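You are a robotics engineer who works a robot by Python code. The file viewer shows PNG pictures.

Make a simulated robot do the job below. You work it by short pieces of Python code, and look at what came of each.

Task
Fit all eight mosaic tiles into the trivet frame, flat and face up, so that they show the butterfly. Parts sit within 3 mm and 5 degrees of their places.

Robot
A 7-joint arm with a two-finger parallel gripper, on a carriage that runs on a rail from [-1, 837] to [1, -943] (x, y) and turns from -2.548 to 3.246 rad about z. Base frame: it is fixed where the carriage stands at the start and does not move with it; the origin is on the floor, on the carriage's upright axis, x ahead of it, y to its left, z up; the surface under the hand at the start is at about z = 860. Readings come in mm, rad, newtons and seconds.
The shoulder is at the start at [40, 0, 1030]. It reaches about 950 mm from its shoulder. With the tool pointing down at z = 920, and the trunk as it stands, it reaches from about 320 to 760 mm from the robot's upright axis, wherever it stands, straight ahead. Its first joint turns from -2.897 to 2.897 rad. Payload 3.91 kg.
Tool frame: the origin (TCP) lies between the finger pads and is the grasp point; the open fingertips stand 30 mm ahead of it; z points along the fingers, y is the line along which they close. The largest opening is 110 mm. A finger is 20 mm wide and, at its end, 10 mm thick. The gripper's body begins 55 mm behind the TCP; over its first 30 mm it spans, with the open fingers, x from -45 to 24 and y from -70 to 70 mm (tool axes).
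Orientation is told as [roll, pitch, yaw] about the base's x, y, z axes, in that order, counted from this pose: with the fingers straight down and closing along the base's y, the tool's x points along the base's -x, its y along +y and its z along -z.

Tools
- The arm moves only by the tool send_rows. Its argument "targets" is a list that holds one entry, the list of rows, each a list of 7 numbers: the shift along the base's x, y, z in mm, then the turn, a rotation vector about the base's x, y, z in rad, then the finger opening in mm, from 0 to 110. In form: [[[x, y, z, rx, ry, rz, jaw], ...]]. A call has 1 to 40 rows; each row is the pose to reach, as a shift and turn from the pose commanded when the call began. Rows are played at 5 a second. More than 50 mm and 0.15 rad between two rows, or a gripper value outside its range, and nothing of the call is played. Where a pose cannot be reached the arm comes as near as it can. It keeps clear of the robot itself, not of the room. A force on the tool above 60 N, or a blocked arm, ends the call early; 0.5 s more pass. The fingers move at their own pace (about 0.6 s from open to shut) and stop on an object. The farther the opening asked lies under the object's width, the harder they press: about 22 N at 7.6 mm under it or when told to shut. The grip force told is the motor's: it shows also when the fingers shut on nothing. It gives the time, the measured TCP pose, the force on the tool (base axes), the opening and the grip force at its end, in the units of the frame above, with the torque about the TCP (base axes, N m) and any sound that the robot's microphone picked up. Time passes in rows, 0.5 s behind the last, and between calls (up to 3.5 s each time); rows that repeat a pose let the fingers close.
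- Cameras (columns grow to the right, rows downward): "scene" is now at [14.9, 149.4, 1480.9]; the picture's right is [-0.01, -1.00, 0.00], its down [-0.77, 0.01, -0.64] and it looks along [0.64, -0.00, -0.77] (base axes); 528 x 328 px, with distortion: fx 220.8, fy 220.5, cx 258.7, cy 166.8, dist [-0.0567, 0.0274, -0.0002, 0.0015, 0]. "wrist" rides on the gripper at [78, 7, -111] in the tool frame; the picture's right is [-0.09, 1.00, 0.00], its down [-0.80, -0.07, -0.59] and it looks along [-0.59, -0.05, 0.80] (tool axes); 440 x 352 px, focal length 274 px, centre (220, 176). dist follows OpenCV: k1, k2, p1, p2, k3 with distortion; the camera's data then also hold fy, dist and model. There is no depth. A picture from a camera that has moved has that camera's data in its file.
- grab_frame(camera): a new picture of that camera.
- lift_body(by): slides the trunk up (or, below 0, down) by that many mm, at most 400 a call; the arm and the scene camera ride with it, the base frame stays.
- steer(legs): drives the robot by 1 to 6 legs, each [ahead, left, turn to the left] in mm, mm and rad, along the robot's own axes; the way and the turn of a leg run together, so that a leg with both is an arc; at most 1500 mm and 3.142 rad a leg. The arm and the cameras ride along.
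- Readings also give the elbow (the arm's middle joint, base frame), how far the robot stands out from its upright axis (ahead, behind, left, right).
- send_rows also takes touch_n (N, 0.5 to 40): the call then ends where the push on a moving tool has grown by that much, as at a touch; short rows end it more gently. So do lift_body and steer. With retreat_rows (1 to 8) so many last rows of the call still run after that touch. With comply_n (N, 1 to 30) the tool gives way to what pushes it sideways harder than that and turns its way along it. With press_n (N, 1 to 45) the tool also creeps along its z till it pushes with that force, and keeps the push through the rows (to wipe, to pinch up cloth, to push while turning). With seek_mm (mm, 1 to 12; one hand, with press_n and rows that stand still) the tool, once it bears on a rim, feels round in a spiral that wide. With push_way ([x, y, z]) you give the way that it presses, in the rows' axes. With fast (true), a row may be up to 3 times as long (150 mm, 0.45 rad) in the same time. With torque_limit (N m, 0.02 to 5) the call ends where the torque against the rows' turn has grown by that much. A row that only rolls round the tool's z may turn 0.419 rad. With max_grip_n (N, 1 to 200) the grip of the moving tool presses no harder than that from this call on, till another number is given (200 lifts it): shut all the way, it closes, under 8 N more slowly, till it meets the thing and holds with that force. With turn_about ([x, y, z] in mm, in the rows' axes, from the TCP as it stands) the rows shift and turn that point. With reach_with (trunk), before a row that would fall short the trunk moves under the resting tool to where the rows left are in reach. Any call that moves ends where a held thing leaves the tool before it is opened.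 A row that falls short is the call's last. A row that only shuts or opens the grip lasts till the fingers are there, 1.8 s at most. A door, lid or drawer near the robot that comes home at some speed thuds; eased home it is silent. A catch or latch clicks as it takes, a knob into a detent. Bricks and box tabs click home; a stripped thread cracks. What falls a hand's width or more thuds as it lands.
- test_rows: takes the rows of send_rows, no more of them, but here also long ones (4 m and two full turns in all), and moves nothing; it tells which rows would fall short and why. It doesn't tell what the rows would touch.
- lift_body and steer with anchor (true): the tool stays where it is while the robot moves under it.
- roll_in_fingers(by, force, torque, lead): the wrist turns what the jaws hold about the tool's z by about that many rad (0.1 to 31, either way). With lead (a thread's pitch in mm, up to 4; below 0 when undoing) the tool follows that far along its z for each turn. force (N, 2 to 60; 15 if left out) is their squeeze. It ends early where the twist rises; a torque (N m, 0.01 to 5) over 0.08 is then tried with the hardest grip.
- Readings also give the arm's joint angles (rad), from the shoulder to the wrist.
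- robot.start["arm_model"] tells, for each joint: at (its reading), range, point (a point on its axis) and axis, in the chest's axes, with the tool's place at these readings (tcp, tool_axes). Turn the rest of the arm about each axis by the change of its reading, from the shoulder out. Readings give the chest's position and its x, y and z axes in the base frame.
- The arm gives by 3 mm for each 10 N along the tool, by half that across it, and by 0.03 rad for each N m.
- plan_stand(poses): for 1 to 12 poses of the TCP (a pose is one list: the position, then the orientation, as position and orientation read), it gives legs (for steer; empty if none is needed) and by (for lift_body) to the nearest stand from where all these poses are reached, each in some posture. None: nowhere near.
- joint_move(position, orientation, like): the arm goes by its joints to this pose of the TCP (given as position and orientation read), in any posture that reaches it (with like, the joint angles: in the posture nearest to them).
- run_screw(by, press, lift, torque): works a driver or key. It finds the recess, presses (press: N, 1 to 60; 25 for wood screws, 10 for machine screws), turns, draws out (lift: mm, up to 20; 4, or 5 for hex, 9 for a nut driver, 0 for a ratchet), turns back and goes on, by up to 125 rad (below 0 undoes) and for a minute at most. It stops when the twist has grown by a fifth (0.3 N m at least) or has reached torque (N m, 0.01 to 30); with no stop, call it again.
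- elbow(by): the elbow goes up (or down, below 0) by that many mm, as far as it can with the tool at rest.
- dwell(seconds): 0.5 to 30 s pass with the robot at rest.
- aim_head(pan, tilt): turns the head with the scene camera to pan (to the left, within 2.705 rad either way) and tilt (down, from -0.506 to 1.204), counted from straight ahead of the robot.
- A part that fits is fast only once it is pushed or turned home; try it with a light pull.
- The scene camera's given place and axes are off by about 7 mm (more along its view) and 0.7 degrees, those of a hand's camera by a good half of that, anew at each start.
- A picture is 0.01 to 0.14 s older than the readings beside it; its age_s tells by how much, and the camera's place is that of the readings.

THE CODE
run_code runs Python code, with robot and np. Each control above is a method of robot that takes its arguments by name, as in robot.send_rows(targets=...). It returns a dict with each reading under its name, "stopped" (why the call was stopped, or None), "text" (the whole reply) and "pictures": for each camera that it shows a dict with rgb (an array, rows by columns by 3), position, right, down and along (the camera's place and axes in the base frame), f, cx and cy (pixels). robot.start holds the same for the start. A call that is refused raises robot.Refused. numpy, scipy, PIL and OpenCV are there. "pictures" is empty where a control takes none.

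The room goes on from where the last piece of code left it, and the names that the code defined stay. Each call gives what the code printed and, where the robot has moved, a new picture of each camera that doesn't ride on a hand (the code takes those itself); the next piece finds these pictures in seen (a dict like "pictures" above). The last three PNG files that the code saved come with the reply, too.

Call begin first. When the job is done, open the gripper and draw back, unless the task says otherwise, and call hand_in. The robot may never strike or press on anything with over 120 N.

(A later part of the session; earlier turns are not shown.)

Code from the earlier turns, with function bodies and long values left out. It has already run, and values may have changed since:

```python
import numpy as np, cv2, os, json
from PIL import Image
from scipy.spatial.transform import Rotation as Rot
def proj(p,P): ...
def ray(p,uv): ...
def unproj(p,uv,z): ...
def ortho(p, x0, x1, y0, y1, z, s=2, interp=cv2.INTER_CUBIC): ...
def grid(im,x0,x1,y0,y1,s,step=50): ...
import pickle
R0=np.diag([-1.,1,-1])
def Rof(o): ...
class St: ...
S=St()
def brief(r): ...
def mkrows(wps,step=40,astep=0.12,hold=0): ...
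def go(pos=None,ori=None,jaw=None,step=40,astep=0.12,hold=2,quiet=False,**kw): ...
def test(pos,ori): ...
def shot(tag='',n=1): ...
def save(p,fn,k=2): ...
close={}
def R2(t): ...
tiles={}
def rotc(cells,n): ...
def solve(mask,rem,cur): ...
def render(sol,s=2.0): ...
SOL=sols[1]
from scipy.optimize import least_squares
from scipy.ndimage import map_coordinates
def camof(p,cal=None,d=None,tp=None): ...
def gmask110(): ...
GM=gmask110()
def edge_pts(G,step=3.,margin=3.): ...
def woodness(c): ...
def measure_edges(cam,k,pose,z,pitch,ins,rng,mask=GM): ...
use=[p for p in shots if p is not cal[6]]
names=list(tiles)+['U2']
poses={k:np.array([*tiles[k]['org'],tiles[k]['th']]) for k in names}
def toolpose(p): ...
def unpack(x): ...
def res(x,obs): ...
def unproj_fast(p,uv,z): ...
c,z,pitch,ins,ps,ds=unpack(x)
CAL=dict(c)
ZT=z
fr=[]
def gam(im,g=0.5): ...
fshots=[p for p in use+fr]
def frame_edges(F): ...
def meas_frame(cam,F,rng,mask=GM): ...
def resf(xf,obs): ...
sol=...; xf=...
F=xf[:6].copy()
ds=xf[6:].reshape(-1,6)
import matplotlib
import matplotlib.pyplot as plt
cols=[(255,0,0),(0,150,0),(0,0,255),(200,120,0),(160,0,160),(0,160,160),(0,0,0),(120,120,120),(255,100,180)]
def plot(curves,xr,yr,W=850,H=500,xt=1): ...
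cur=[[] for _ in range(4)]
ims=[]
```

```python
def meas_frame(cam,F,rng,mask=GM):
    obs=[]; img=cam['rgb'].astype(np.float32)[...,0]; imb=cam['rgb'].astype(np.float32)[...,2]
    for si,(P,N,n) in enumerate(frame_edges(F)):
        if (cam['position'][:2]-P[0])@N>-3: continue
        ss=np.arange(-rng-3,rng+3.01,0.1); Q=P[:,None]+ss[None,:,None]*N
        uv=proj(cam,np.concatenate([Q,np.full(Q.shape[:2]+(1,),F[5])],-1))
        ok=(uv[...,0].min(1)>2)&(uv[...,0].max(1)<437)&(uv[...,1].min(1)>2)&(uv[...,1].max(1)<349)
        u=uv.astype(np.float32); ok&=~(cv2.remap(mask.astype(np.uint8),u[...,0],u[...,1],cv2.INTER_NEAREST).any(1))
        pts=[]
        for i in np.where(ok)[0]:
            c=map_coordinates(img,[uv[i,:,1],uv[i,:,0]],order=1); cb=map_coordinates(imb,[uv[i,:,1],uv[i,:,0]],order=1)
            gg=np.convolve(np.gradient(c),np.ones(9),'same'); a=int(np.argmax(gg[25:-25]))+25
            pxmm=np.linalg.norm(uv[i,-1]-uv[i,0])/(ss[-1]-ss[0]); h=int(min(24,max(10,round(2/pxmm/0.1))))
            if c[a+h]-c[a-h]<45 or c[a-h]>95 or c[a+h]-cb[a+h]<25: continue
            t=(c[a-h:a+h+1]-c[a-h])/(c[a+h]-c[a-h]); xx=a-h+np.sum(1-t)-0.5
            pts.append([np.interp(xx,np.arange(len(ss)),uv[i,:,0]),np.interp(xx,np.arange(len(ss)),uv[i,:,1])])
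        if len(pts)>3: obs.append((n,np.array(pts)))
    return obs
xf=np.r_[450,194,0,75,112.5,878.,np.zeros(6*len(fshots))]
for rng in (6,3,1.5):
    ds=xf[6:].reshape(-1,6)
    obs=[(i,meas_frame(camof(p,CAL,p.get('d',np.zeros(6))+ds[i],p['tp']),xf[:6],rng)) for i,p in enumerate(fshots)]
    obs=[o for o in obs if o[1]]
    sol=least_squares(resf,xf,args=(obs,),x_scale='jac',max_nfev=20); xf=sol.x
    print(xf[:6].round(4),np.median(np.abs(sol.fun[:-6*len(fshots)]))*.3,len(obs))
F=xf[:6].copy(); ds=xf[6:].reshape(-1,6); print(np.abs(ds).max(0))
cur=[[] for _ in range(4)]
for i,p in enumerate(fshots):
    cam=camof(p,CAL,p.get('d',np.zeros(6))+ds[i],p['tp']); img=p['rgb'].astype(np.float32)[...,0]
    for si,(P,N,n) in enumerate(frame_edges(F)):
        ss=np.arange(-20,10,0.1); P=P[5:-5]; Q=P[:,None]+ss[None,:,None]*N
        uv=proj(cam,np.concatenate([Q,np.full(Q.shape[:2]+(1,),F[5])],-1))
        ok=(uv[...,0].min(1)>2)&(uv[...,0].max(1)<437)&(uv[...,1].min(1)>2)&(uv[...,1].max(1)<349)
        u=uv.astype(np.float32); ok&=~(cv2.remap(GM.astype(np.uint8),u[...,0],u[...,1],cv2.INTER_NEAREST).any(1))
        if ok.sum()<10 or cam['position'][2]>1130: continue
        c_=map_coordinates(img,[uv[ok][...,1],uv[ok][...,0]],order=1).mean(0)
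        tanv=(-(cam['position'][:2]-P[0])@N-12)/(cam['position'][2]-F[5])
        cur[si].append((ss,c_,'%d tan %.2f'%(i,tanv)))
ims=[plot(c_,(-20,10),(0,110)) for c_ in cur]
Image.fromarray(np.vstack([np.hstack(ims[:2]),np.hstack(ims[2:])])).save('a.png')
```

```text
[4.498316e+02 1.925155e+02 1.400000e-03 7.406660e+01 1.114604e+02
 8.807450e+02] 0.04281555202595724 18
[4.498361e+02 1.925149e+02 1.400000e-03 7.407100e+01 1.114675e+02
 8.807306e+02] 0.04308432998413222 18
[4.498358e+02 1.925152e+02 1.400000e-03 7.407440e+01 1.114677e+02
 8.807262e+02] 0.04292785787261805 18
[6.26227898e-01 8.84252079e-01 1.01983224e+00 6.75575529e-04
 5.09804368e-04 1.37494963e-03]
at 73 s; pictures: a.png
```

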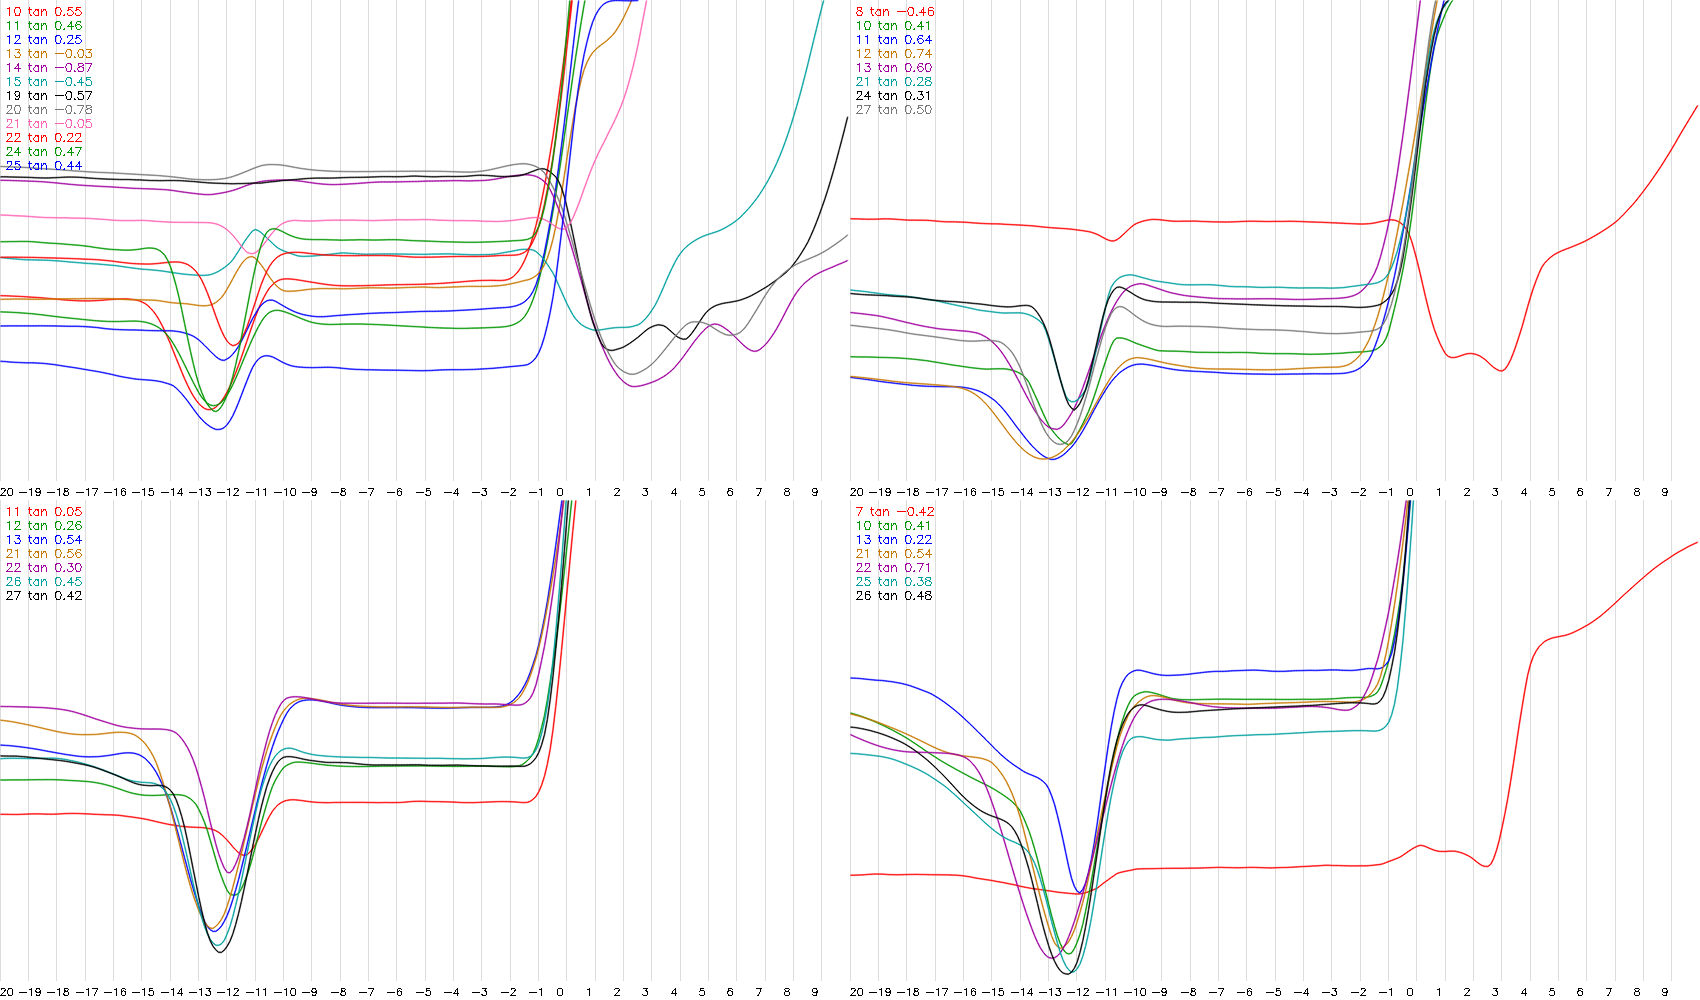

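```python
lay=[['.']*8 for _ in range(5)]
for k,(n,dx,dy) in SOL.items():
    for a,b in np.floor(rotc(tiles[k]['cells'],n)+[dx,dy]).astype(int): lay[a][b]=k
for a in range(4,-1,-1): print(a,' '.join(lay[a][::-1]))
print('  '+' '.join(map(str,range(7,-1,-1))))
for k,(n,dx,dy) in SOL.items(): print(k,'turn needed',np.degrees((n*np.pi/2+F[2]-poses[k][2]+np.pi)%(2*np.pi)-np.pi).round(1))
go([590,115,960],[0,0,0],jaw=25,hold=2)
p=shot('j25',n=3); save(p,'a.png')
go([590,115,905],hold=2)
r=go([590,115,880],step=1.5,hold=0,touch_n=3)
r=robot.dwell(seconds=1); print(r['text'])
p=shot('touch',n=3); save(p,'b.png')
```

```text
4 Y P P P L L L L
3 Y P P V V V N L
2 Y Y W Z Z V N N
1 Y W W Z U V U N
0 W W Z Z U U U N
  7 6 5 4 3 2 1 0
N turn needed -45.0
L turn needed -101.1
U turn needed -178.4
V turn needed 129.7
Z turn needed -85.6
P turn needed -109.1
W turn needed 155.1
Y turn needed -41.2
t 73.9 pos [591.8, 114.2, 957.9] ori [0.002, 0.006, 0.002] F [-0.6, 0.1, -0.3] T [0.03, -0.01, 0.02] w 24.5 g 0.0 stop None d [ 1.8 -0.8 -2.1]
t 74.8 pos [591.7, 114.9, 904.4] ori [0.0, 0.004, 0.002] F [0.8, 0.7, -0.8] T [0.02, 0.01, 0.01] w 24.5 g 0.1 stop None d [ 1.7 -0.1 -0.6]
t: 77.8
position: [591.9, 114.1, 889.2]
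orientation: [0.0, 0.004, 0.002]
ft_force: [0.2, 0.5, 1.1]
wrist_torque: [0.0, -0.04, 0.0]
gripper_width: 24.5
grip_force: 0.1
joint angles: [-0.265, 0.737, -0.567, 1.639, 0.475, 0.911, -0.487]
elbow: [317.9, 241.1, 1290.4]
joints allow a turn about the tool's z of: [3.84, -3.665]
trunk travel left (down, up): [-475.0, 115.0]
robot x, y, heading: [-3.0, 183.7, 0.001]
stands out: [650.0, 209.0, 860.0, 1341.0]
chest position: [0.5, 187.5, 1031.6]
chest axes: [[1.0, -0.0014, 0.0], [0.0014, 1.0, 0.0], [0.0, 0.0, 1.0]]
head pan, tilt: [-0.007, 0.871]
stopped in row 13: the force on the tool changed by as much as was asked; the commanded pose now lies on the row's line, as far along as the tool got
t 77.8 pos [591.9, 114.1, 889.2] ori [0.0, 0.004, 0.002] F [0.2, 0.5, 1.1] T [0.0, -0.04, 0.0] w 24.5 g 0.1 stop stopped in row 13: the force on the tool changed by as much as was asked; the commanded pose now lies on the row's line, as far along as the tool got d [0. 0. 0.]
t: 78.8
position: [591.3, 112.6, 891.0]
orientation: [0.0, 0.004, 0.002]
ft_force: [-1.2, 0.3, -0.8]
mean force: [0.11, 0.02, 0.21]
wrist_torque: [-0.02, 0.0, -0.02]
gripper_width: 24.5
grip_force: 0.1
joint angles: [-0.264, 0.738, -0.567, 1.639, 0.475, 0.911, -0.489]
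elbow: [315.7, 238.4, 1291.2]
trunk travel left (down, up): [-475.0, 115.0]
robot x, y, heading: [-3.0, 183.7, 0.001]
stands out: [650.0, 209.0, 860.0, 1341.0]
chest position: [0.5, 187.4, 1031.6]
chest axes: [[1.0, -0.0014, 0.0], [0.0014, 1.0, 0.0], [0.0, 0.0, 1.0]]
head pan, tilt: [-0.007, 0.871]
at 79 s; pictures: scene, a.png, b.png
```

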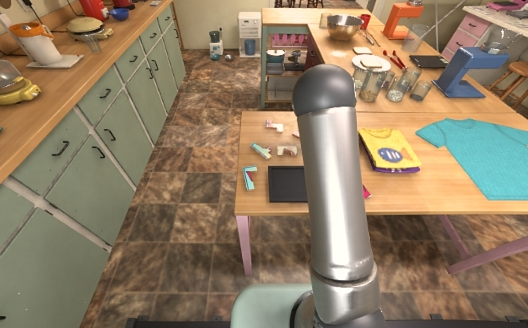

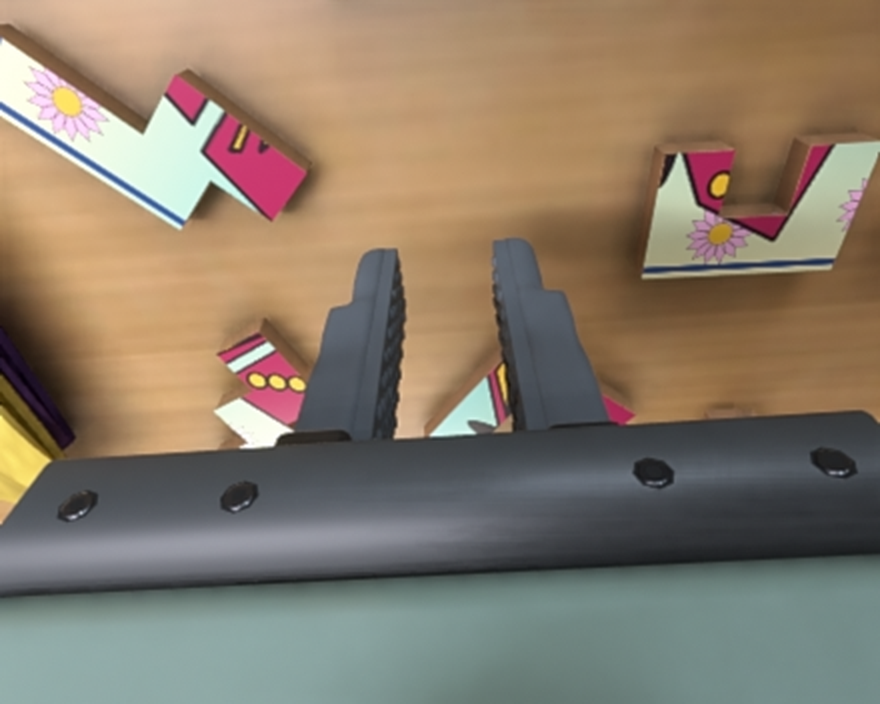

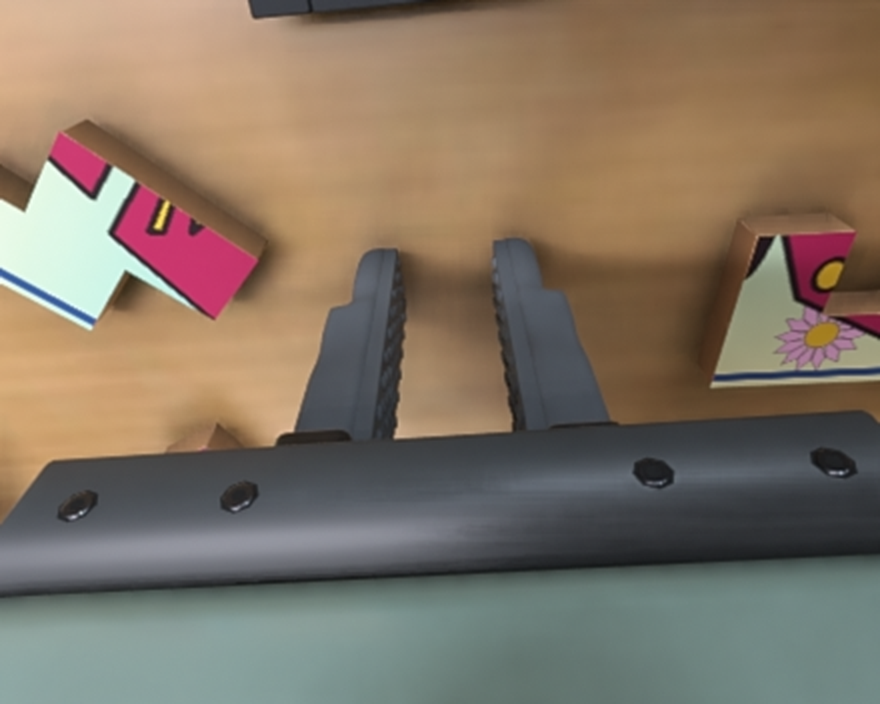

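```python
S.pos=np.array([590,115,890.2]); S.R=np.eye(3)
pt=p; pt['cmd']=(S.pos.copy(),S.R.copy()); pt['tp']=toolpose(pt)
def fit_tile(cam,k,pose,z,rngs=(4,2,1.2),mask=None,freez=False,ins=0.155,pitch=24.97):
    mask=GM if mask is None else mask
    x=np.r_[pose,z].astype(float)
    for rng in rngs:
        idx,pts=measure_edges(cam,k,x[:3],x[3],pitch,ins,rng,mask)
        if len(idx)<8: return None,len(idx),None
        E=tiles[k]['E'][idx]
        def f(y):
            L=(unproj_fast(cam,pts,y[3] if freez else z)[:,:2]-y[:2])@R2(y[2])
            return np.r_[np.sum((L-E[:,:2]*pitch)*E[:,2:],1)+ins,(y[3]-z)*0.01]
        s_=least_squares(f,x,loss='cauchy',f_scale=0.3,x_scale=[1,1,.02,1]); x=s_.x
    return x,len(idx),np.median(np.abs(s_.fun))
cam=camof(pt,tp=pt['tp']); m0=np.zeros((352,440),bool); m0[205:]=True
im=cv2.resize(pt['rgb'][:230],None,fx=4,fy=4,interpolation=cv2.INTER_CUBIC)
def dl(im,cam,P,col,k=4,closed=True):
    uv=proj(cam,P); cv2.polylines(im,[(((uv+.5)*k-.5)*16).astype(np.int32)],closed,col,1,cv2.LINE_AA,4)
for k in 'UN':
    x_,n,e=fit_tile(cam,k,poses[k],ZT,mask=m0); print(k,x_,n,e,poses[k])
    P=tiles[k]['G']*24.97@R2(x_[2]).T+x_[:2]
    for dz,col in ((0,(0,255,0)),(12,(255,255,0)),(15,(0,255,255))): dl(im,cam,np.c_[P,np.full(len(P),ZT-dz)],col)
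pos,Rt=pt['tp']
for sy in (-1,1):
    P=np.array([[10,12.25*sy,30],[-10,12.25*sy,30],[-10,22.25*sy,30],[10,22.25*sy,30]])@Rt.T+pos; dl(im,cam,P,(255,0,0))
    P=np.array([[10,12.25*sy,30],[10,12.25*sy,0]])@Rt.T+pos; dl(im,cam,P,(255,0,0))
Image.fromarray(im).save('a.png')
go([590,115,930],hold=1)
```

```text
U [ 5.80041713e+02  1.91591378e+02 -2.71687614e-02  8.75353711e+02] 39 0.05712008823966029 [ 5.80064986e+02  1.90574966e+02 -2.67415639e-02]
N [ 5.41242027e+02 -3.97593713e+01  7.87610870e-01  8.75353711e+02] 45 0.08702362191383273 [541.34222913 -40.08659524   0.78748715]
t 80.1 pos [591.2, 113.5, 927.6] ori [-0.001, 0.002, -0.001] F [0.4, 0.4, -0.2] T [0.03, -0.04, 0.03] w 24.5 g 0.1 stop None d [ 1.2 -1.5 -2.4]
at 80 s; pictures: scene, a.png
```

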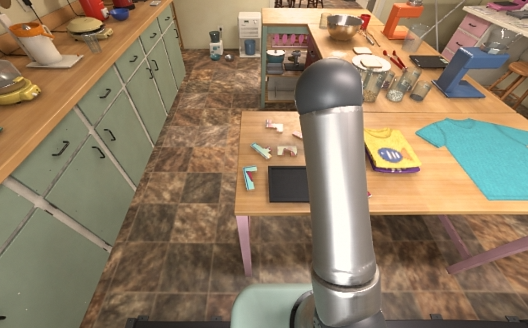

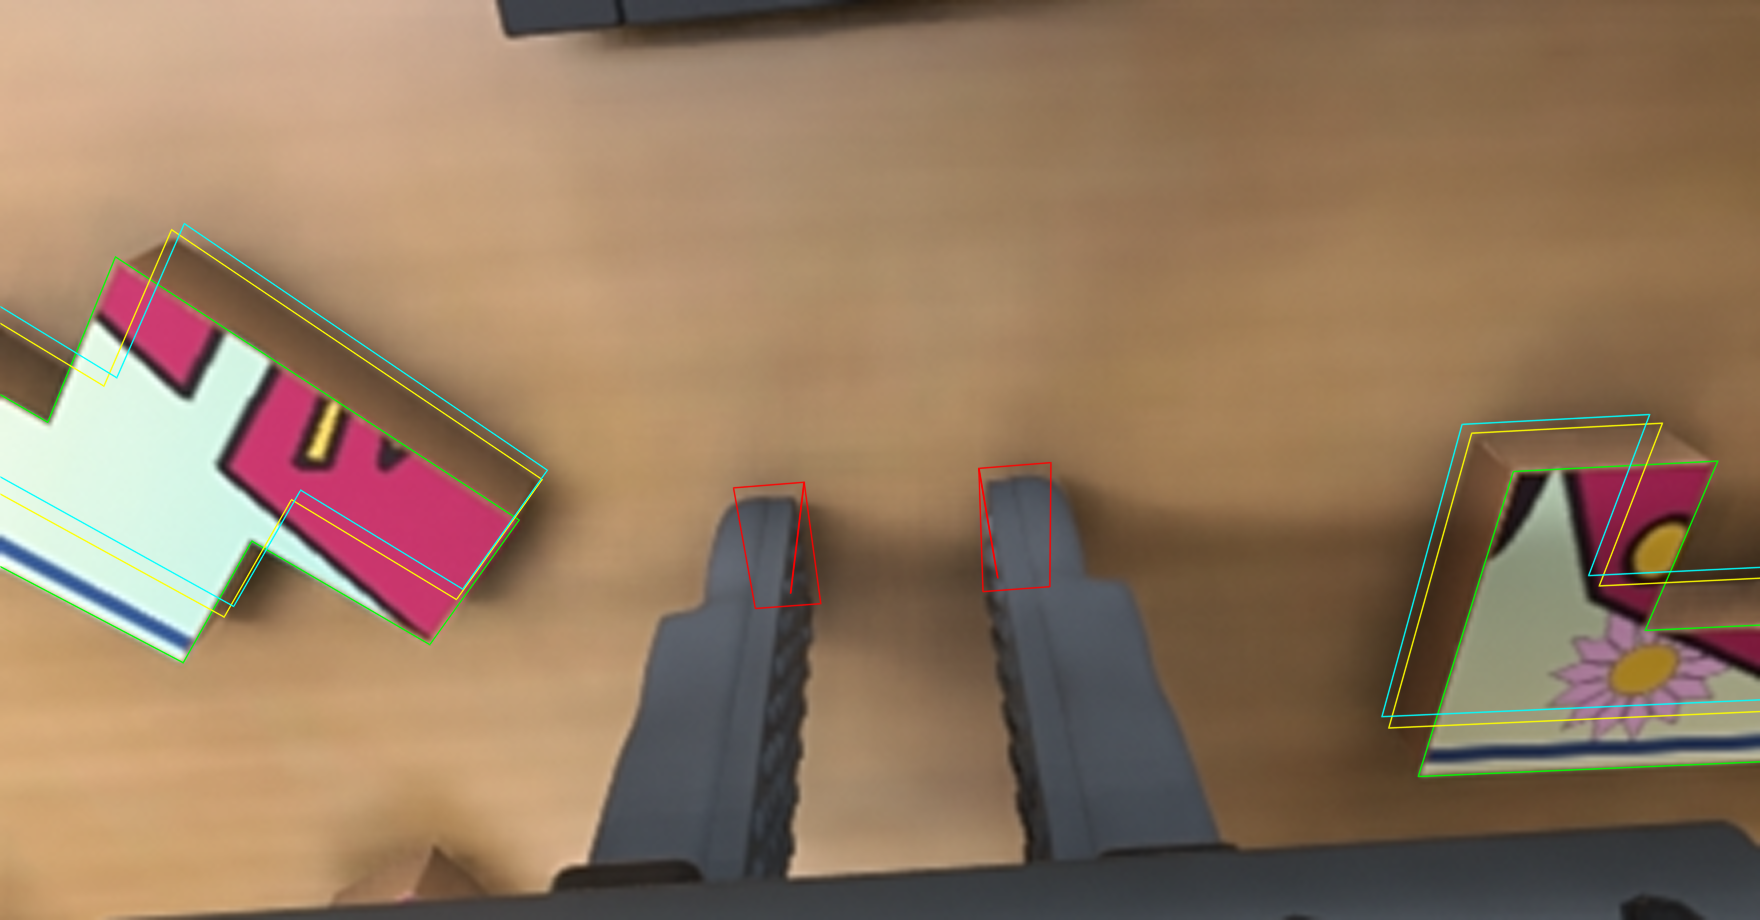

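```python
DZ=3.35
CAL['t']=CAL['t']+[0,0,DZ]; ZT-=DZ; F[5]-=DZ
print(CAL,ZT,F)
go([560,128,897],[0,0,0],hold=2)
p=shot('side',n=6); 
go([585,140,897],[0,0,1.0],hold=2)
p2=shot('side',n=6)
a=cv2.resize(gam(p['rgb'][:220],0.8),None,fx=4,fy=4,interpolation=cv2.INTER_CUBIC); Image.fromarray(a).save('a.png')
a=cv2.resize(gam(p2['rgb'][:220],0.8),None,fx=4,fy=4,interpolation=cv2.INTER_CUBIC); Image.fromarray(a).save('b.png')
go([585,140,940],hold=0)
```

```text
{'t': array([  76.42800712,    3.82445725, -108.52310253]), 'M': array([[-0.08404126, -0.79576176, -0.59975019],
       [ 0.9964563 , -0.06919876, -0.04781611],
       [-0.00345173, -0.60164338,  0.79875737]]), 'f': np.float64(274.32076816734565)} 872.0037105923664 [4.49835756e+02 1.92515153e+02 1.35147401e-03 7.40743507e+01
 1.11467746e+02 8.77376203e+02]
t 81.0 pos [559.7, 127.8, 897.5] ori [-0.001, 0.0, -0.001] F [-0.5, 0.1, -0.3] T [0.0, -0.02, 0.0] w 24.5 g 0.0 stop None d [-0.3 -0.2  0.5]
t 83.7 pos [585.2, 140.8, 895.8] ori [0.002, 0.002, 0.997] F [0.8, 0.9, -0.1] T [0.0, -0.01, -0.01] w 24.5 g 0.0 stop None d [ 0.2  0.8 -1.2]
t 84.6 pos [585.5, 139.0, 937.3] ori [0.002, 0.004, 0.997] F [-0.1, -0.5, -0.1] T [-0.02, 0.01, 0.0] w 24.5 g 0.1 stop None d [ 0.5 -1.  -2.7]
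at 85 s; pictures: scene, a.png, b.png
```

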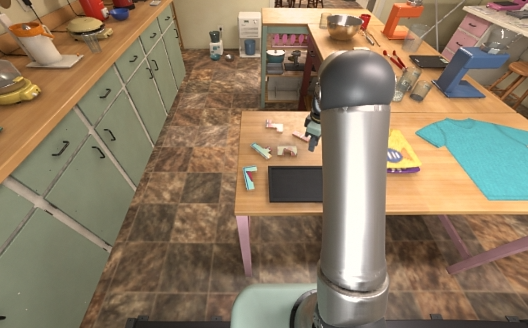

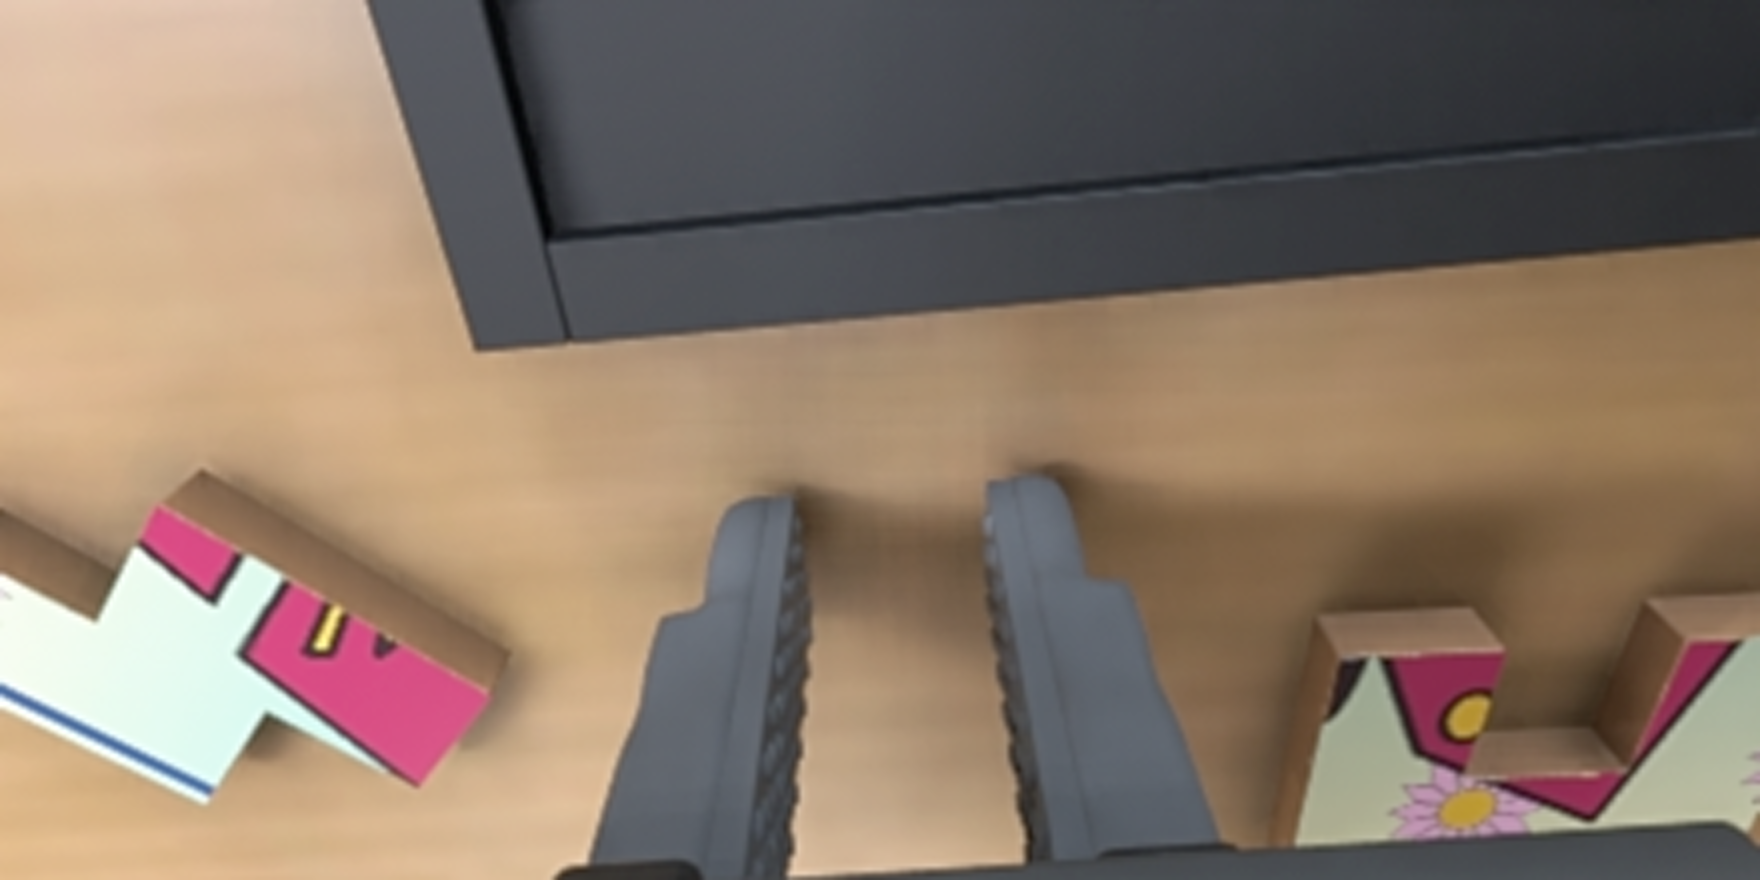

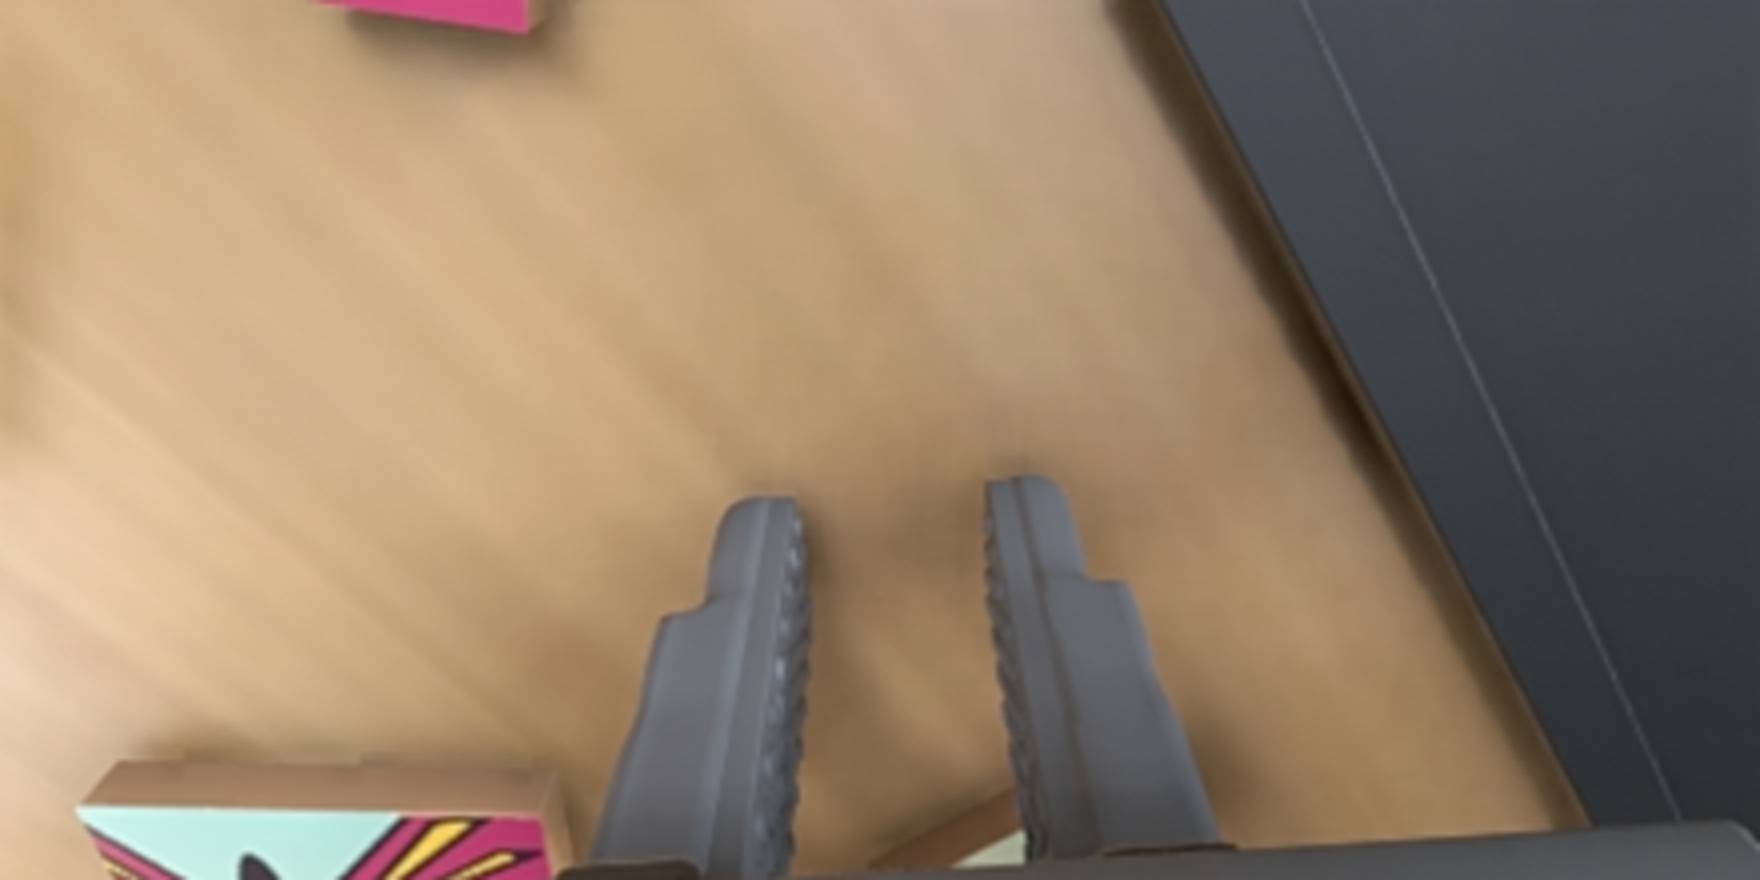

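```python
p['tp']=toolpose(p); cam=camof(p,tp=p['tp'])
for a,b in [((157,506),(203,470)),((489,692),(510,655)),((1343,660),(1318,615)),((1505,650),(1470,607)),((1684,641),(1647,599)),((1625,771),(1592,729))]:
    a=(np.array([a])+.5)/4-.5; b=(np.array([b])+.5)/4-.5
    A=unproj_fast(cam,a,ZT)[0]
    print([ (h,np.round(unproj_fast(cam,b,ZT-h)[0][:2]-A[:2],1).tolist()) for h in (10,11,12,13)])
PITCH=24.97; TS=4.0; PAD=6
def build_tex(k,p,pose):
    cam=camof(p,CAL,p['d'],p['tp'])
    x_,n,e=fit_tile(cam,k,pose,ZT,rngs=(1.5,1.2))
    G=tiles[k]['G']; nx,ny=G.max(0)
    X,Y=np.meshgrid(np.arange(int((nx*25+2*PAD)*TS))/TS-PAD,np.arange(int((ny*25+2*PAD)*TS))/TS-PAD,indexing='ij')
    Wp=np.stack([X,Y],-1)@R2(x_[2]).T+x_[:2]
    uv=proj(cam,np.concatenate([Wp,np.full(X.shape+(1,),ZT)],-1)).astype(np.float32)
    tex=cv2.remap(p['rgb'].astype(np.float32),uv[...,0],uv[...,1],cv2.INTER_CUBIC)
    m=np.zeros(X.shape,np.uint8)
    for c_ in tiles[k]['cells']: m|=((np.floor(X/PITCH)==c_[0])&(np.floor(Y/PITCH)==c_[1])).astype(np.uint8)
    tiles[k]['tex']=tex; tiles[k]['dist']=cv2.distanceTransform(m,cv2.DIST_L2,5)/TS; tiles[k]['XY']=np.stack([X,Y],-1)
    print(k,n,round(e,3),np.round(x_[:3]-pose,3))
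KS=list('ZVWUNPLY')
for k in KS: build_tex(k,close[k],ps[names.index(k)])
pickle.dump(dict(CAL=CAL,F=F,ZT=ZT,poses=poses,tiles=tiles,SOL=SOL),open('state.pkl','wb'))
```

```text
[(10, [-0.4, 1.5]), (11, [-0.0, 0.8]), (12, [0.4, 0.1]), (13, [0.8, -0.6])]
[(10, [0.1, 0.5]), (11, [0.8, 0.0]), (12, [1.4, -0.5]), (13, [2.0, -0.9])]
[(10, [-1.6, -0.7]), (11, [-0.9, -0.3]), (12, [-0.3, 0.1]), (13, [0.4, 0.5])]
[(10, [-1.3, -1.1]), (11, [-0.6, -0.5]), (12, [0.0, 0.0]), (13, [0.7, 0.6])]
[(10, [-1.1, -0.2]), (11, [-0.4, 0.6]), (12, [0.3, 1.4]), (13, [1.0, 2.1])]
[(10, [-0.7, -0.3]), (11, [0.1, 0.5]), (12, [1.0, 1.2]), (13, [1.9, 2.0])]
Z 80 0.113 [-0.014 -0.009  0.   ]
V 69 0.09 [ 0.045 -0.002  0.   ]
W 76 0.064 [ 0.086 -0.099  0.003]
U 82 0.091 [-0.009  0.011 -0.   ]
N 78 0.048 [-0.043  0.008 -0.001]
P 51 0.06 [ 0.058 -0.077  0.001]
L 88 0.054 [ 0.013 -0.008 -0.   ]
Y 83 0.089 [ 0.013  0.011 -0.   ]
at 85 s; pictures: none, as the robot has not moved
```

```python
from scipy.ndimage import gaussian_filter
TH=11.7
SS=np.arange(-2.2,2.21,0.2); TT=np.array([-0.7,0,0.7])
def make_feats(k):
    t=tiles[k]; tex=t['tex']
    gx=np.stack([gaussian_filter(tex[...,c],0.5*TS,order=(1,0)) for c in range(3)],-1)*TS
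    gy=np.stack([gaussian_filter(tex[...,c],0.5*TS,order=(0,1)) for c in range(3)],-1)*TS
    a=(gx*gx).sum(-1);b=(gx*gy).sum(-1);c=(gy*gy).sum(-1); mag=np.sqrt(a+c)
    a,b,c=[gaussian_filter(v,0.8*TS) for v in (a,b,c)]
    ang=0.5*np.arctan2(2*b,a-c); coh=np.sqrt((a-c)**2+4*b*b)/(a+c+1e-6)
    sc=mag*(coh>0.75)*(t['dist']>2.8); P=[];N=[];REF=[]
    while True:
        i,j=np.unravel_index(np.argmax(sc),sc.shape)
        if sc[i,j]<35: break
        p_=t['XY'][i,j]; n=np.array([np.cos(ang[i,j]),np.sin(ang[i,j])]); e=np.array([-n[1],n[0]])
        cv2.circle(sc,(int(j),int(i)),int(2.2*TS),0,-1)
        Q=(p_+SS[:,None,None]*n+TT[None,:,None]*e+PAD)*TS
        if map_coordinates(t['dist'],[Q[...,0],Q[...,1]],order=1).min()<1.1: continue
        ref=np.stack([map_coordinates(tex[...,ch],[Q[...,0],Q[...,1]],order=1).mean(1) for ch in range(3)],-1)
        ref-=ref.mean(0); P.append(p_);N.append(n);REF.append(ref/np.linalg.norm(ref))
    t['FP']=np.array(P);t['FN']=np.array(N);t['REF']=np.array(REF); print(k,len(P),end='; ')
for k in KS: make_feats(k)
def pose3(pose,z): return Rot.from_rotvec([0,0,pose[2]]).as_matrix(),np.array([pose[0],pose[1],z])
def l2w(T,Q): return Q@T[0][:,:2].T+T[1]
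def hit(cam,pts,T):
    r=((pts[:,:1]-cam['cx'])*cam['right']+(pts[:,1:]-cam['cy'])*cam['down'])/cam['f']+cam['along']
    r=r@T[0]; o=(cam['position']-T[1])@T[0]
    return o[:2]+r[:,:2]*(-o[2]/r[:,2:3])
def gmask(jaw,dil=5):
    m=np.zeros((352,440),np.uint8); M=CAL['M']
    cam=dict(position=CAL['t'],right=M[:,0],down=M[:,1],along=M[:,2],f=CAL['f'],cx=220.,cy=176.)
    for sy in (-1,1):
        for (z0,z1,th0,th1) in ((31,0,11,12),(5,-50,17,20)):
            P=np.array([[sx*10.5,sy*(jaw/2+t_),z_] for sx in (-1,1) for z_,th in ((z0,th0),(z1,th1)) for t_ in (-0.3,th)])
            cv2.fillConvexPoly(m,cv2.convexHull(proj(cam,P).round().astype(np.int32)),1)
    cv2.fillPoly(m,[np.array([(0,226),(440,200),(440,352),(0,352)],np.int32)],1)
    return cv2.dilate(m,np.ones((dil,dil),np.uint8))>0
def inside(uv,mask):
    n=len(uv); u=uv.reshape(n,-1,2)
    ok=(u[...,0].min(1)>1)&(u[...,0].max(1)<438)&(u[...,1].min(1)>1)&(u[...,1].max(1)<350)
    ui=np.clip(u.round().astype(int),0,[439,351])
    return ok&~mask[ui[...,1],ui[...,0]].any(1)
def meas_tex(cam,k,T,rng,mask,thr=0.88):
    t=tiles[k]; P,N,REF=t['FP'],t['FN'],t['REF']; m=int(round(rng/0.2))
    ss=np.arange(-11-m,11+m+1)*0.2; E=np.stack([-N[:,1],N[:,0]],1)
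    Q=P[:,None,None]+ss[None,:,None,None]*N[:,None,None]+TT[None,None,:,None]*E[:,None,None]
    W=l2w(T,Q); uv=proj(cam,W); ok=inside(uv[:,m:len(ss)-m],mask)&(((W[:,0,0]-cam['position'])@cam['along'])>20)
    if ok.sum()==0: return np.zeros((0,2)),np.zeros((0,2)),np.zeros((0,2))
    uv=uv[ok]; img=cam['rgb'].astype(np.float32)
    c=np.stack([map_coordinates(img[...,ch],[uv[...,1],uv[...,0]],order=1,mode='nearest').mean(2) for ch in range(3)],-1)
    win=np.lib.stride_tricks.sliding_window_view(c,23,axis=1); win=win-win.mean(-1,keepdims=True)
    ncc=np.einsum('nsck,nkc->ns',win,REF[ok])/(np.sqrt((win**2).sum((2,3)))+5)
    j=ncc.argmax(1); i=np.arange(len(j)); good=(j>0)&(j<2*m)&(ncc[i,j]>thr); j=np.clip(j,1,2*m-1)
    y0,y1,y2=ncc[i,j-1],ncc[i,j],ncc[i,j+1]; sh=(j-m+0.5*(y0-y2)/(y0-2*y1+y2-1e-9))*0.2
    pts=proj(cam,l2w(T,P[ok]+sh[:,None]*N[ok]))
    return P[ok][good],N[ok][good],pts[good]
def meas_out(cam,k,T,rng,mask):
    E=tiles[k]['E']; P=E[:,:2]*PITCH-E[:,2:]*0.155; N=E[:,2:]
    ss=np.arange(-rng-2.5,rng+2.51,0.1); uv=proj(cam,l2w(T,P[:,None]+ss[None,:,None]*N[:,None]))
    ok=inside(uv,mask); img=cam['rgb'].astype(np.float32); idx=[];pts=[]
    for i in np.where(ok)[0]:
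        c=np.stack([map_coordinates(img[...,ch],[uv[i,:,1],uv[i,:,0]],order=1) for ch in range(3)],1)
        pxmm=np.linalg.norm(uv[i,-1]-uv[i,0])/(ss[-1]-ss[0]); h=int(min(24,max(10,round(1.6/pxmm/0.1))))
        cs=np.r_[0,np.cumsum(woodness(c))]; j=np.arange(25,len(ss)-25)
        sc=(cs[j+h+1]-cs[j])/(h+1)-(cs[j]-cs[j-h])/h; a=j[np.argmax(sc)]
        if sc.max()<0.8: continue
        for it in range(3):
            good=False
            if a-h<0 or a+h>=len(ss): break
            ci,co=c[a-h],c[a+h]; d=co-ci
            if np.linalg.norm(d)<45: break
            t=(c[a-h:a+h+1]-ci)@d/(d@d)
            if t.min()<-0.15 or t.max()>1.15: break
            x=a-h+np.sum(1-t)-0.5; a=int(round(x)); good=True
        if good: idx.append(i); pts.append([np.interp(x,np.arange(len(ss)),uv[i,:,0]),np.interp(x,np.arange(len(ss)),uv[i,:,1])])
    idx=np.array(idx,int)
    return P[idx],N[idx],np.array(pts).reshape(-1,2)
def meas_tile(cam,k,T,rng,mask,out=True):
    a=meas_tex(cam,k,T,rng,mask)
    if not out: return a
    b=meas_out(cam,k,T,rng,mask); return tuple(np.vstack([u,v]) for u,v in zip(a,b))
def rob(r,s=0.2):
    r=r/s; return np.sign(r)*np.sqrt(2*np.log1p(r**2/2))
def cen(k): return (np.array(tiles[k]['cells'])+.5).mean(0)*PITCH
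def pert(T,d,c):
    Rn=Rot.from_rotvec(d[3:]).as_matrix()@T[0]; cw=l2w(T,c)
    return Rn,cw+d[:3]-Rn[:,:2]@c
def track(cam,k,T,mask,sd=(5,5,1e-3,1e-5,1e-5,0.1),rngs=(4,2,1),out=True):
    d=np.zeros(6); c=cen(k); sd=np.array(sd)
    for rng in rngs:
        P,N,pts=meas_tile(cam,k,pert(T,d,c),rng,mask,out)
        if len(P)<8: return None,dict(n=len(P))
        f=lambda y: np.r_[rob(np.sum((hit(cam,pts,pert(T,y,c))-P)*N,1),0.2 if rng<3 else 0.6),y/sd]
        s_=least_squares(f,d,x_scale=np.minimum(sd,[1,1,1,.02,.02,.02])); d=s_.x
    r=np.sum((hit(cam,pts,pert(T,d,c))-P)*N,1)
    return pert(T,d,c),dict(n=len(P),med=round(float(np.median(np.abs(r))),3),d=np.round(d*[1,1,1,57.3,57.3,57.3],2).tolist(),sd=np.round(np.sqrt(np.diag(np.linalg.inv(s_.jac.T@s_.jac)))*[1,1,1,57.3,57.3,57.3],2).tolist())
for i in (14,15,17,19,20):
    p=use[i]; cam=camof(p,CAL,p['d'],p['tp'])
    for k in 'VWN':
        T,info=track(cam,k,pose3(poses[k]+[1,-1,0.01],ZT),gmask(110),out=False)
        if T: print(i,k,info['n'],info['med'],np.round(l2w(T,cen(k))-l2w(pose3(poses[k],ZT),cen(k)),2),round(np.degrees(np.arctan2(T[0][1,0],T[0][0,0])-poses[k][2]),2))
im=p2['rgb'].copy(); im[gmask(24.5)]//=2; save(im,'a.png')
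```

```text
Z 163; V 229; W 127; U 125; N 111; P 157; L 104; Y 97; 14 V 172 0.044 [-0.17  0.22 -0.  ] 0.03
14 N 69 0.033 [-0.19 -0.13 -0.  ] -0.14
15 V 204 0.051 [0.01 0.12 0.  ] -0.0
17 V 157 0.049 [ 0.11 -0.    0.  ] -0.02
17 N 64 0.042 [ 0.04 -0.12 -0.  ] -0.05
19 V 207 0.039 [ 0.09 -0.11 -0.  ] -0.0
19 W 69 0.131 [-0.03 -0.42  0.  ] 0.28
19 N 44 0.041 [-0.43 -0.46  0.  ] -0.34
20 V 35 0.032 [-0.08  0.    0.  ] -0.13
20 W 102 0.048 [-0.14 -0.18  0.  ] 0.17
20 N 93 0.108 [-0.33 -0.17  0.  ] -0.07
at 85 s; pictures: a.png
```

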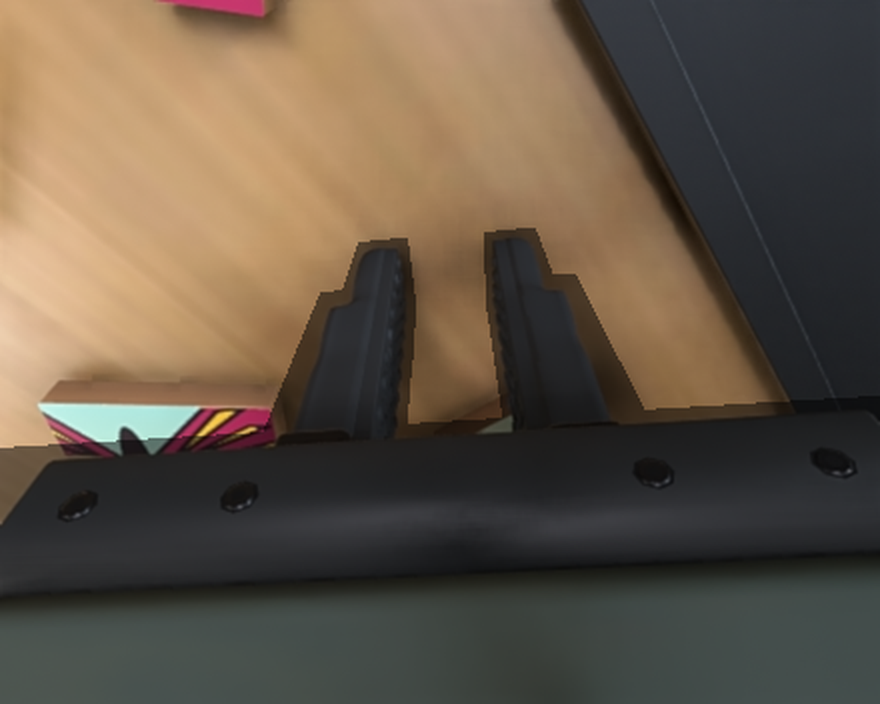

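```python
ZTIP=890.2; ZGRIP0=ZTIP+TH   # TCP z with the fingertips at the tile top (tile on the table)
def wrap(a): return (a+np.pi)%(2*np.pi)-np.pi
def yaw_of(R): return np.arctan2(R[1,0],R[0,0])
def look(n=3,tag='x'):
    p=shot(tag,n=n); p['tp']=toolpose(p); p['cam']=camof(p,tp=p['tp']); p['mask']=gmask(p['jaw']); return p
def draw(p,items,k=3,fn='a.png',g=0.8,cam=None):
    cam=cam or p['cam']
    im=cv2.resize(gam(p['rgb'][:225],g),None,fx=k,fy=k,interpolation=cv2.INTER_CUBIC)
    for P,col in items:
        if ((P-cam['position'])@cam['along']).min()>15: dl(im,cam,P,col,k)
    if fn: Image.fromarray(im).save(fn)
    return im
def outline(k,T): return l2w(T,tiles[k]['G']*PITCH)
def refind(k,p,rngs=(5,2,1)):
    T,info=track(p['cam'],k,pose3(poses[k],ZT),p['mask'],rngs=rngs)
    assert T is not None and info['n']>30 and info['med']<0.2,info
    poses[k]=np.array([*T[1][:2],yaw_of(T[0])]); print(k,'seen',poses[k].round(3),info['n'],info['med'],info['d']); return T
def grasp_local(k,g):
    n,dx,dy=SOL[k]; return ((np.array(g)-[dx,dy])@R2(n*np.pi/2))*PITCH
def grasp_pose(k,g,psi):
    gl=grasp_local(k,g); xy=R2(poses[k][2])@gl+poses[k][:2]
    return xy,wrap(psi-SOL[k][0]*np.pi/2+poses[k][2])
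def gov(pos,yaw,jaw=None,**kw):
    # turn the short way unless that passes +-pi
    y0=yaw_of(S.R)
    if abs(yaw-y0)>3.0: go((S.pos+np.array(pos))/2,[0,0,(yaw+y0)/2],jaw,hold=0,quiet=True)
    return go(pos,[0,0,yaw],jaw,**kw)
def fingers(pos,yaw,jaw,z):
    out=[]
    for sy in (-1,1):
        Q=np.array([[10,jaw/2*sy],[-10,jaw/2*sy],[-10,(jaw/2+10)*sy],[10,(jaw/2+10)*sy]])@R2(yaw).T+pos[:2]
        out.append((np.c_[Q,np.full(4,z)],(255,0,0)))
    return out
OFF=np.array([0.7,-0.9,0.3])
def approach(k,g,psi,w,margin=12):
    xy,yaw=grasp_pose(k,g,psi); print('grasp',xy.round(1),np.degrees(yaw).round(1))
    if S.pos[2]<945: go([*S.pos[:2],950],hold=0,quiet=True)
    gov([*xy,960],yaw,jaw=100,hold=2)
    p=look(); T=refind(k,p); xy,yaw=grasp_pose(k,g,psi)
    go([*(xy-OFF[:2]),915],[0,0,yaw],jaw=w+margin,step=20,hold=3)
    p1=look(); T1=refind(k,p1,(3,1.5,1)); xy,yaw=grasp_pose(k,g,psi)
    a=draw(p,[(outline(k,T),(0,255,0))]+fingers(xy,yaw,w+margin,ZT),fn=None); b=draw(p1,[(outline(k,T1),(0,255,0))]+fingers(xy,yaw,w+margin,ZT),fn=None)
    Image.fromarray(np.vstack([a,b])).save('a.png')
    print('tool - grasp',np.round(p1['tp'][0][:2]-xy,2),np.degrees(wrap(yaw_of(p1['tp'][1]@R0)-yaw)).round(2))
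    return p1
GR=dict(k='L',g=(4.5,1.7),psi=-np.pi/2,w=25)
p1=approach(**GR)
```

```text
grasp [481.1 376. ] 11.2
t 87.2 pos [481.9, 374.6, 959.8] ori [-0.004, -0.001, 0.195] F [0.2, -0.5, -0.8] T [-0.02, 0.0, 0.01] w 100.3 g 0.0 stop None d [ 0.8 -1.4 -0.2]
L seen [4.32122e+02 3.28077e+02 1.96000e-01] 172 0.05 [0.1, -0.03, 0.0, 0.0, -0.0, 0.08]
t 88.5 pos [479.8, 377.0, 913.5] ori [-0.004, -0.001, 0.195] F [-0.1, -0.3, -0.7] T [0.01, -0.02, -0.03] w 37.2 g 0.0 stop None d [-0.7  0.1 -1.5]
L seen [4.31378e+02 3.28034e+02 1.96000e-01] 166 0.06 [-0.74, -0.04, -0.0, 0.0, -0.0, -0.0]
tool - grasp [-0.24  0.22] -0.09
at 89 s; pictures: scene, a.png
```

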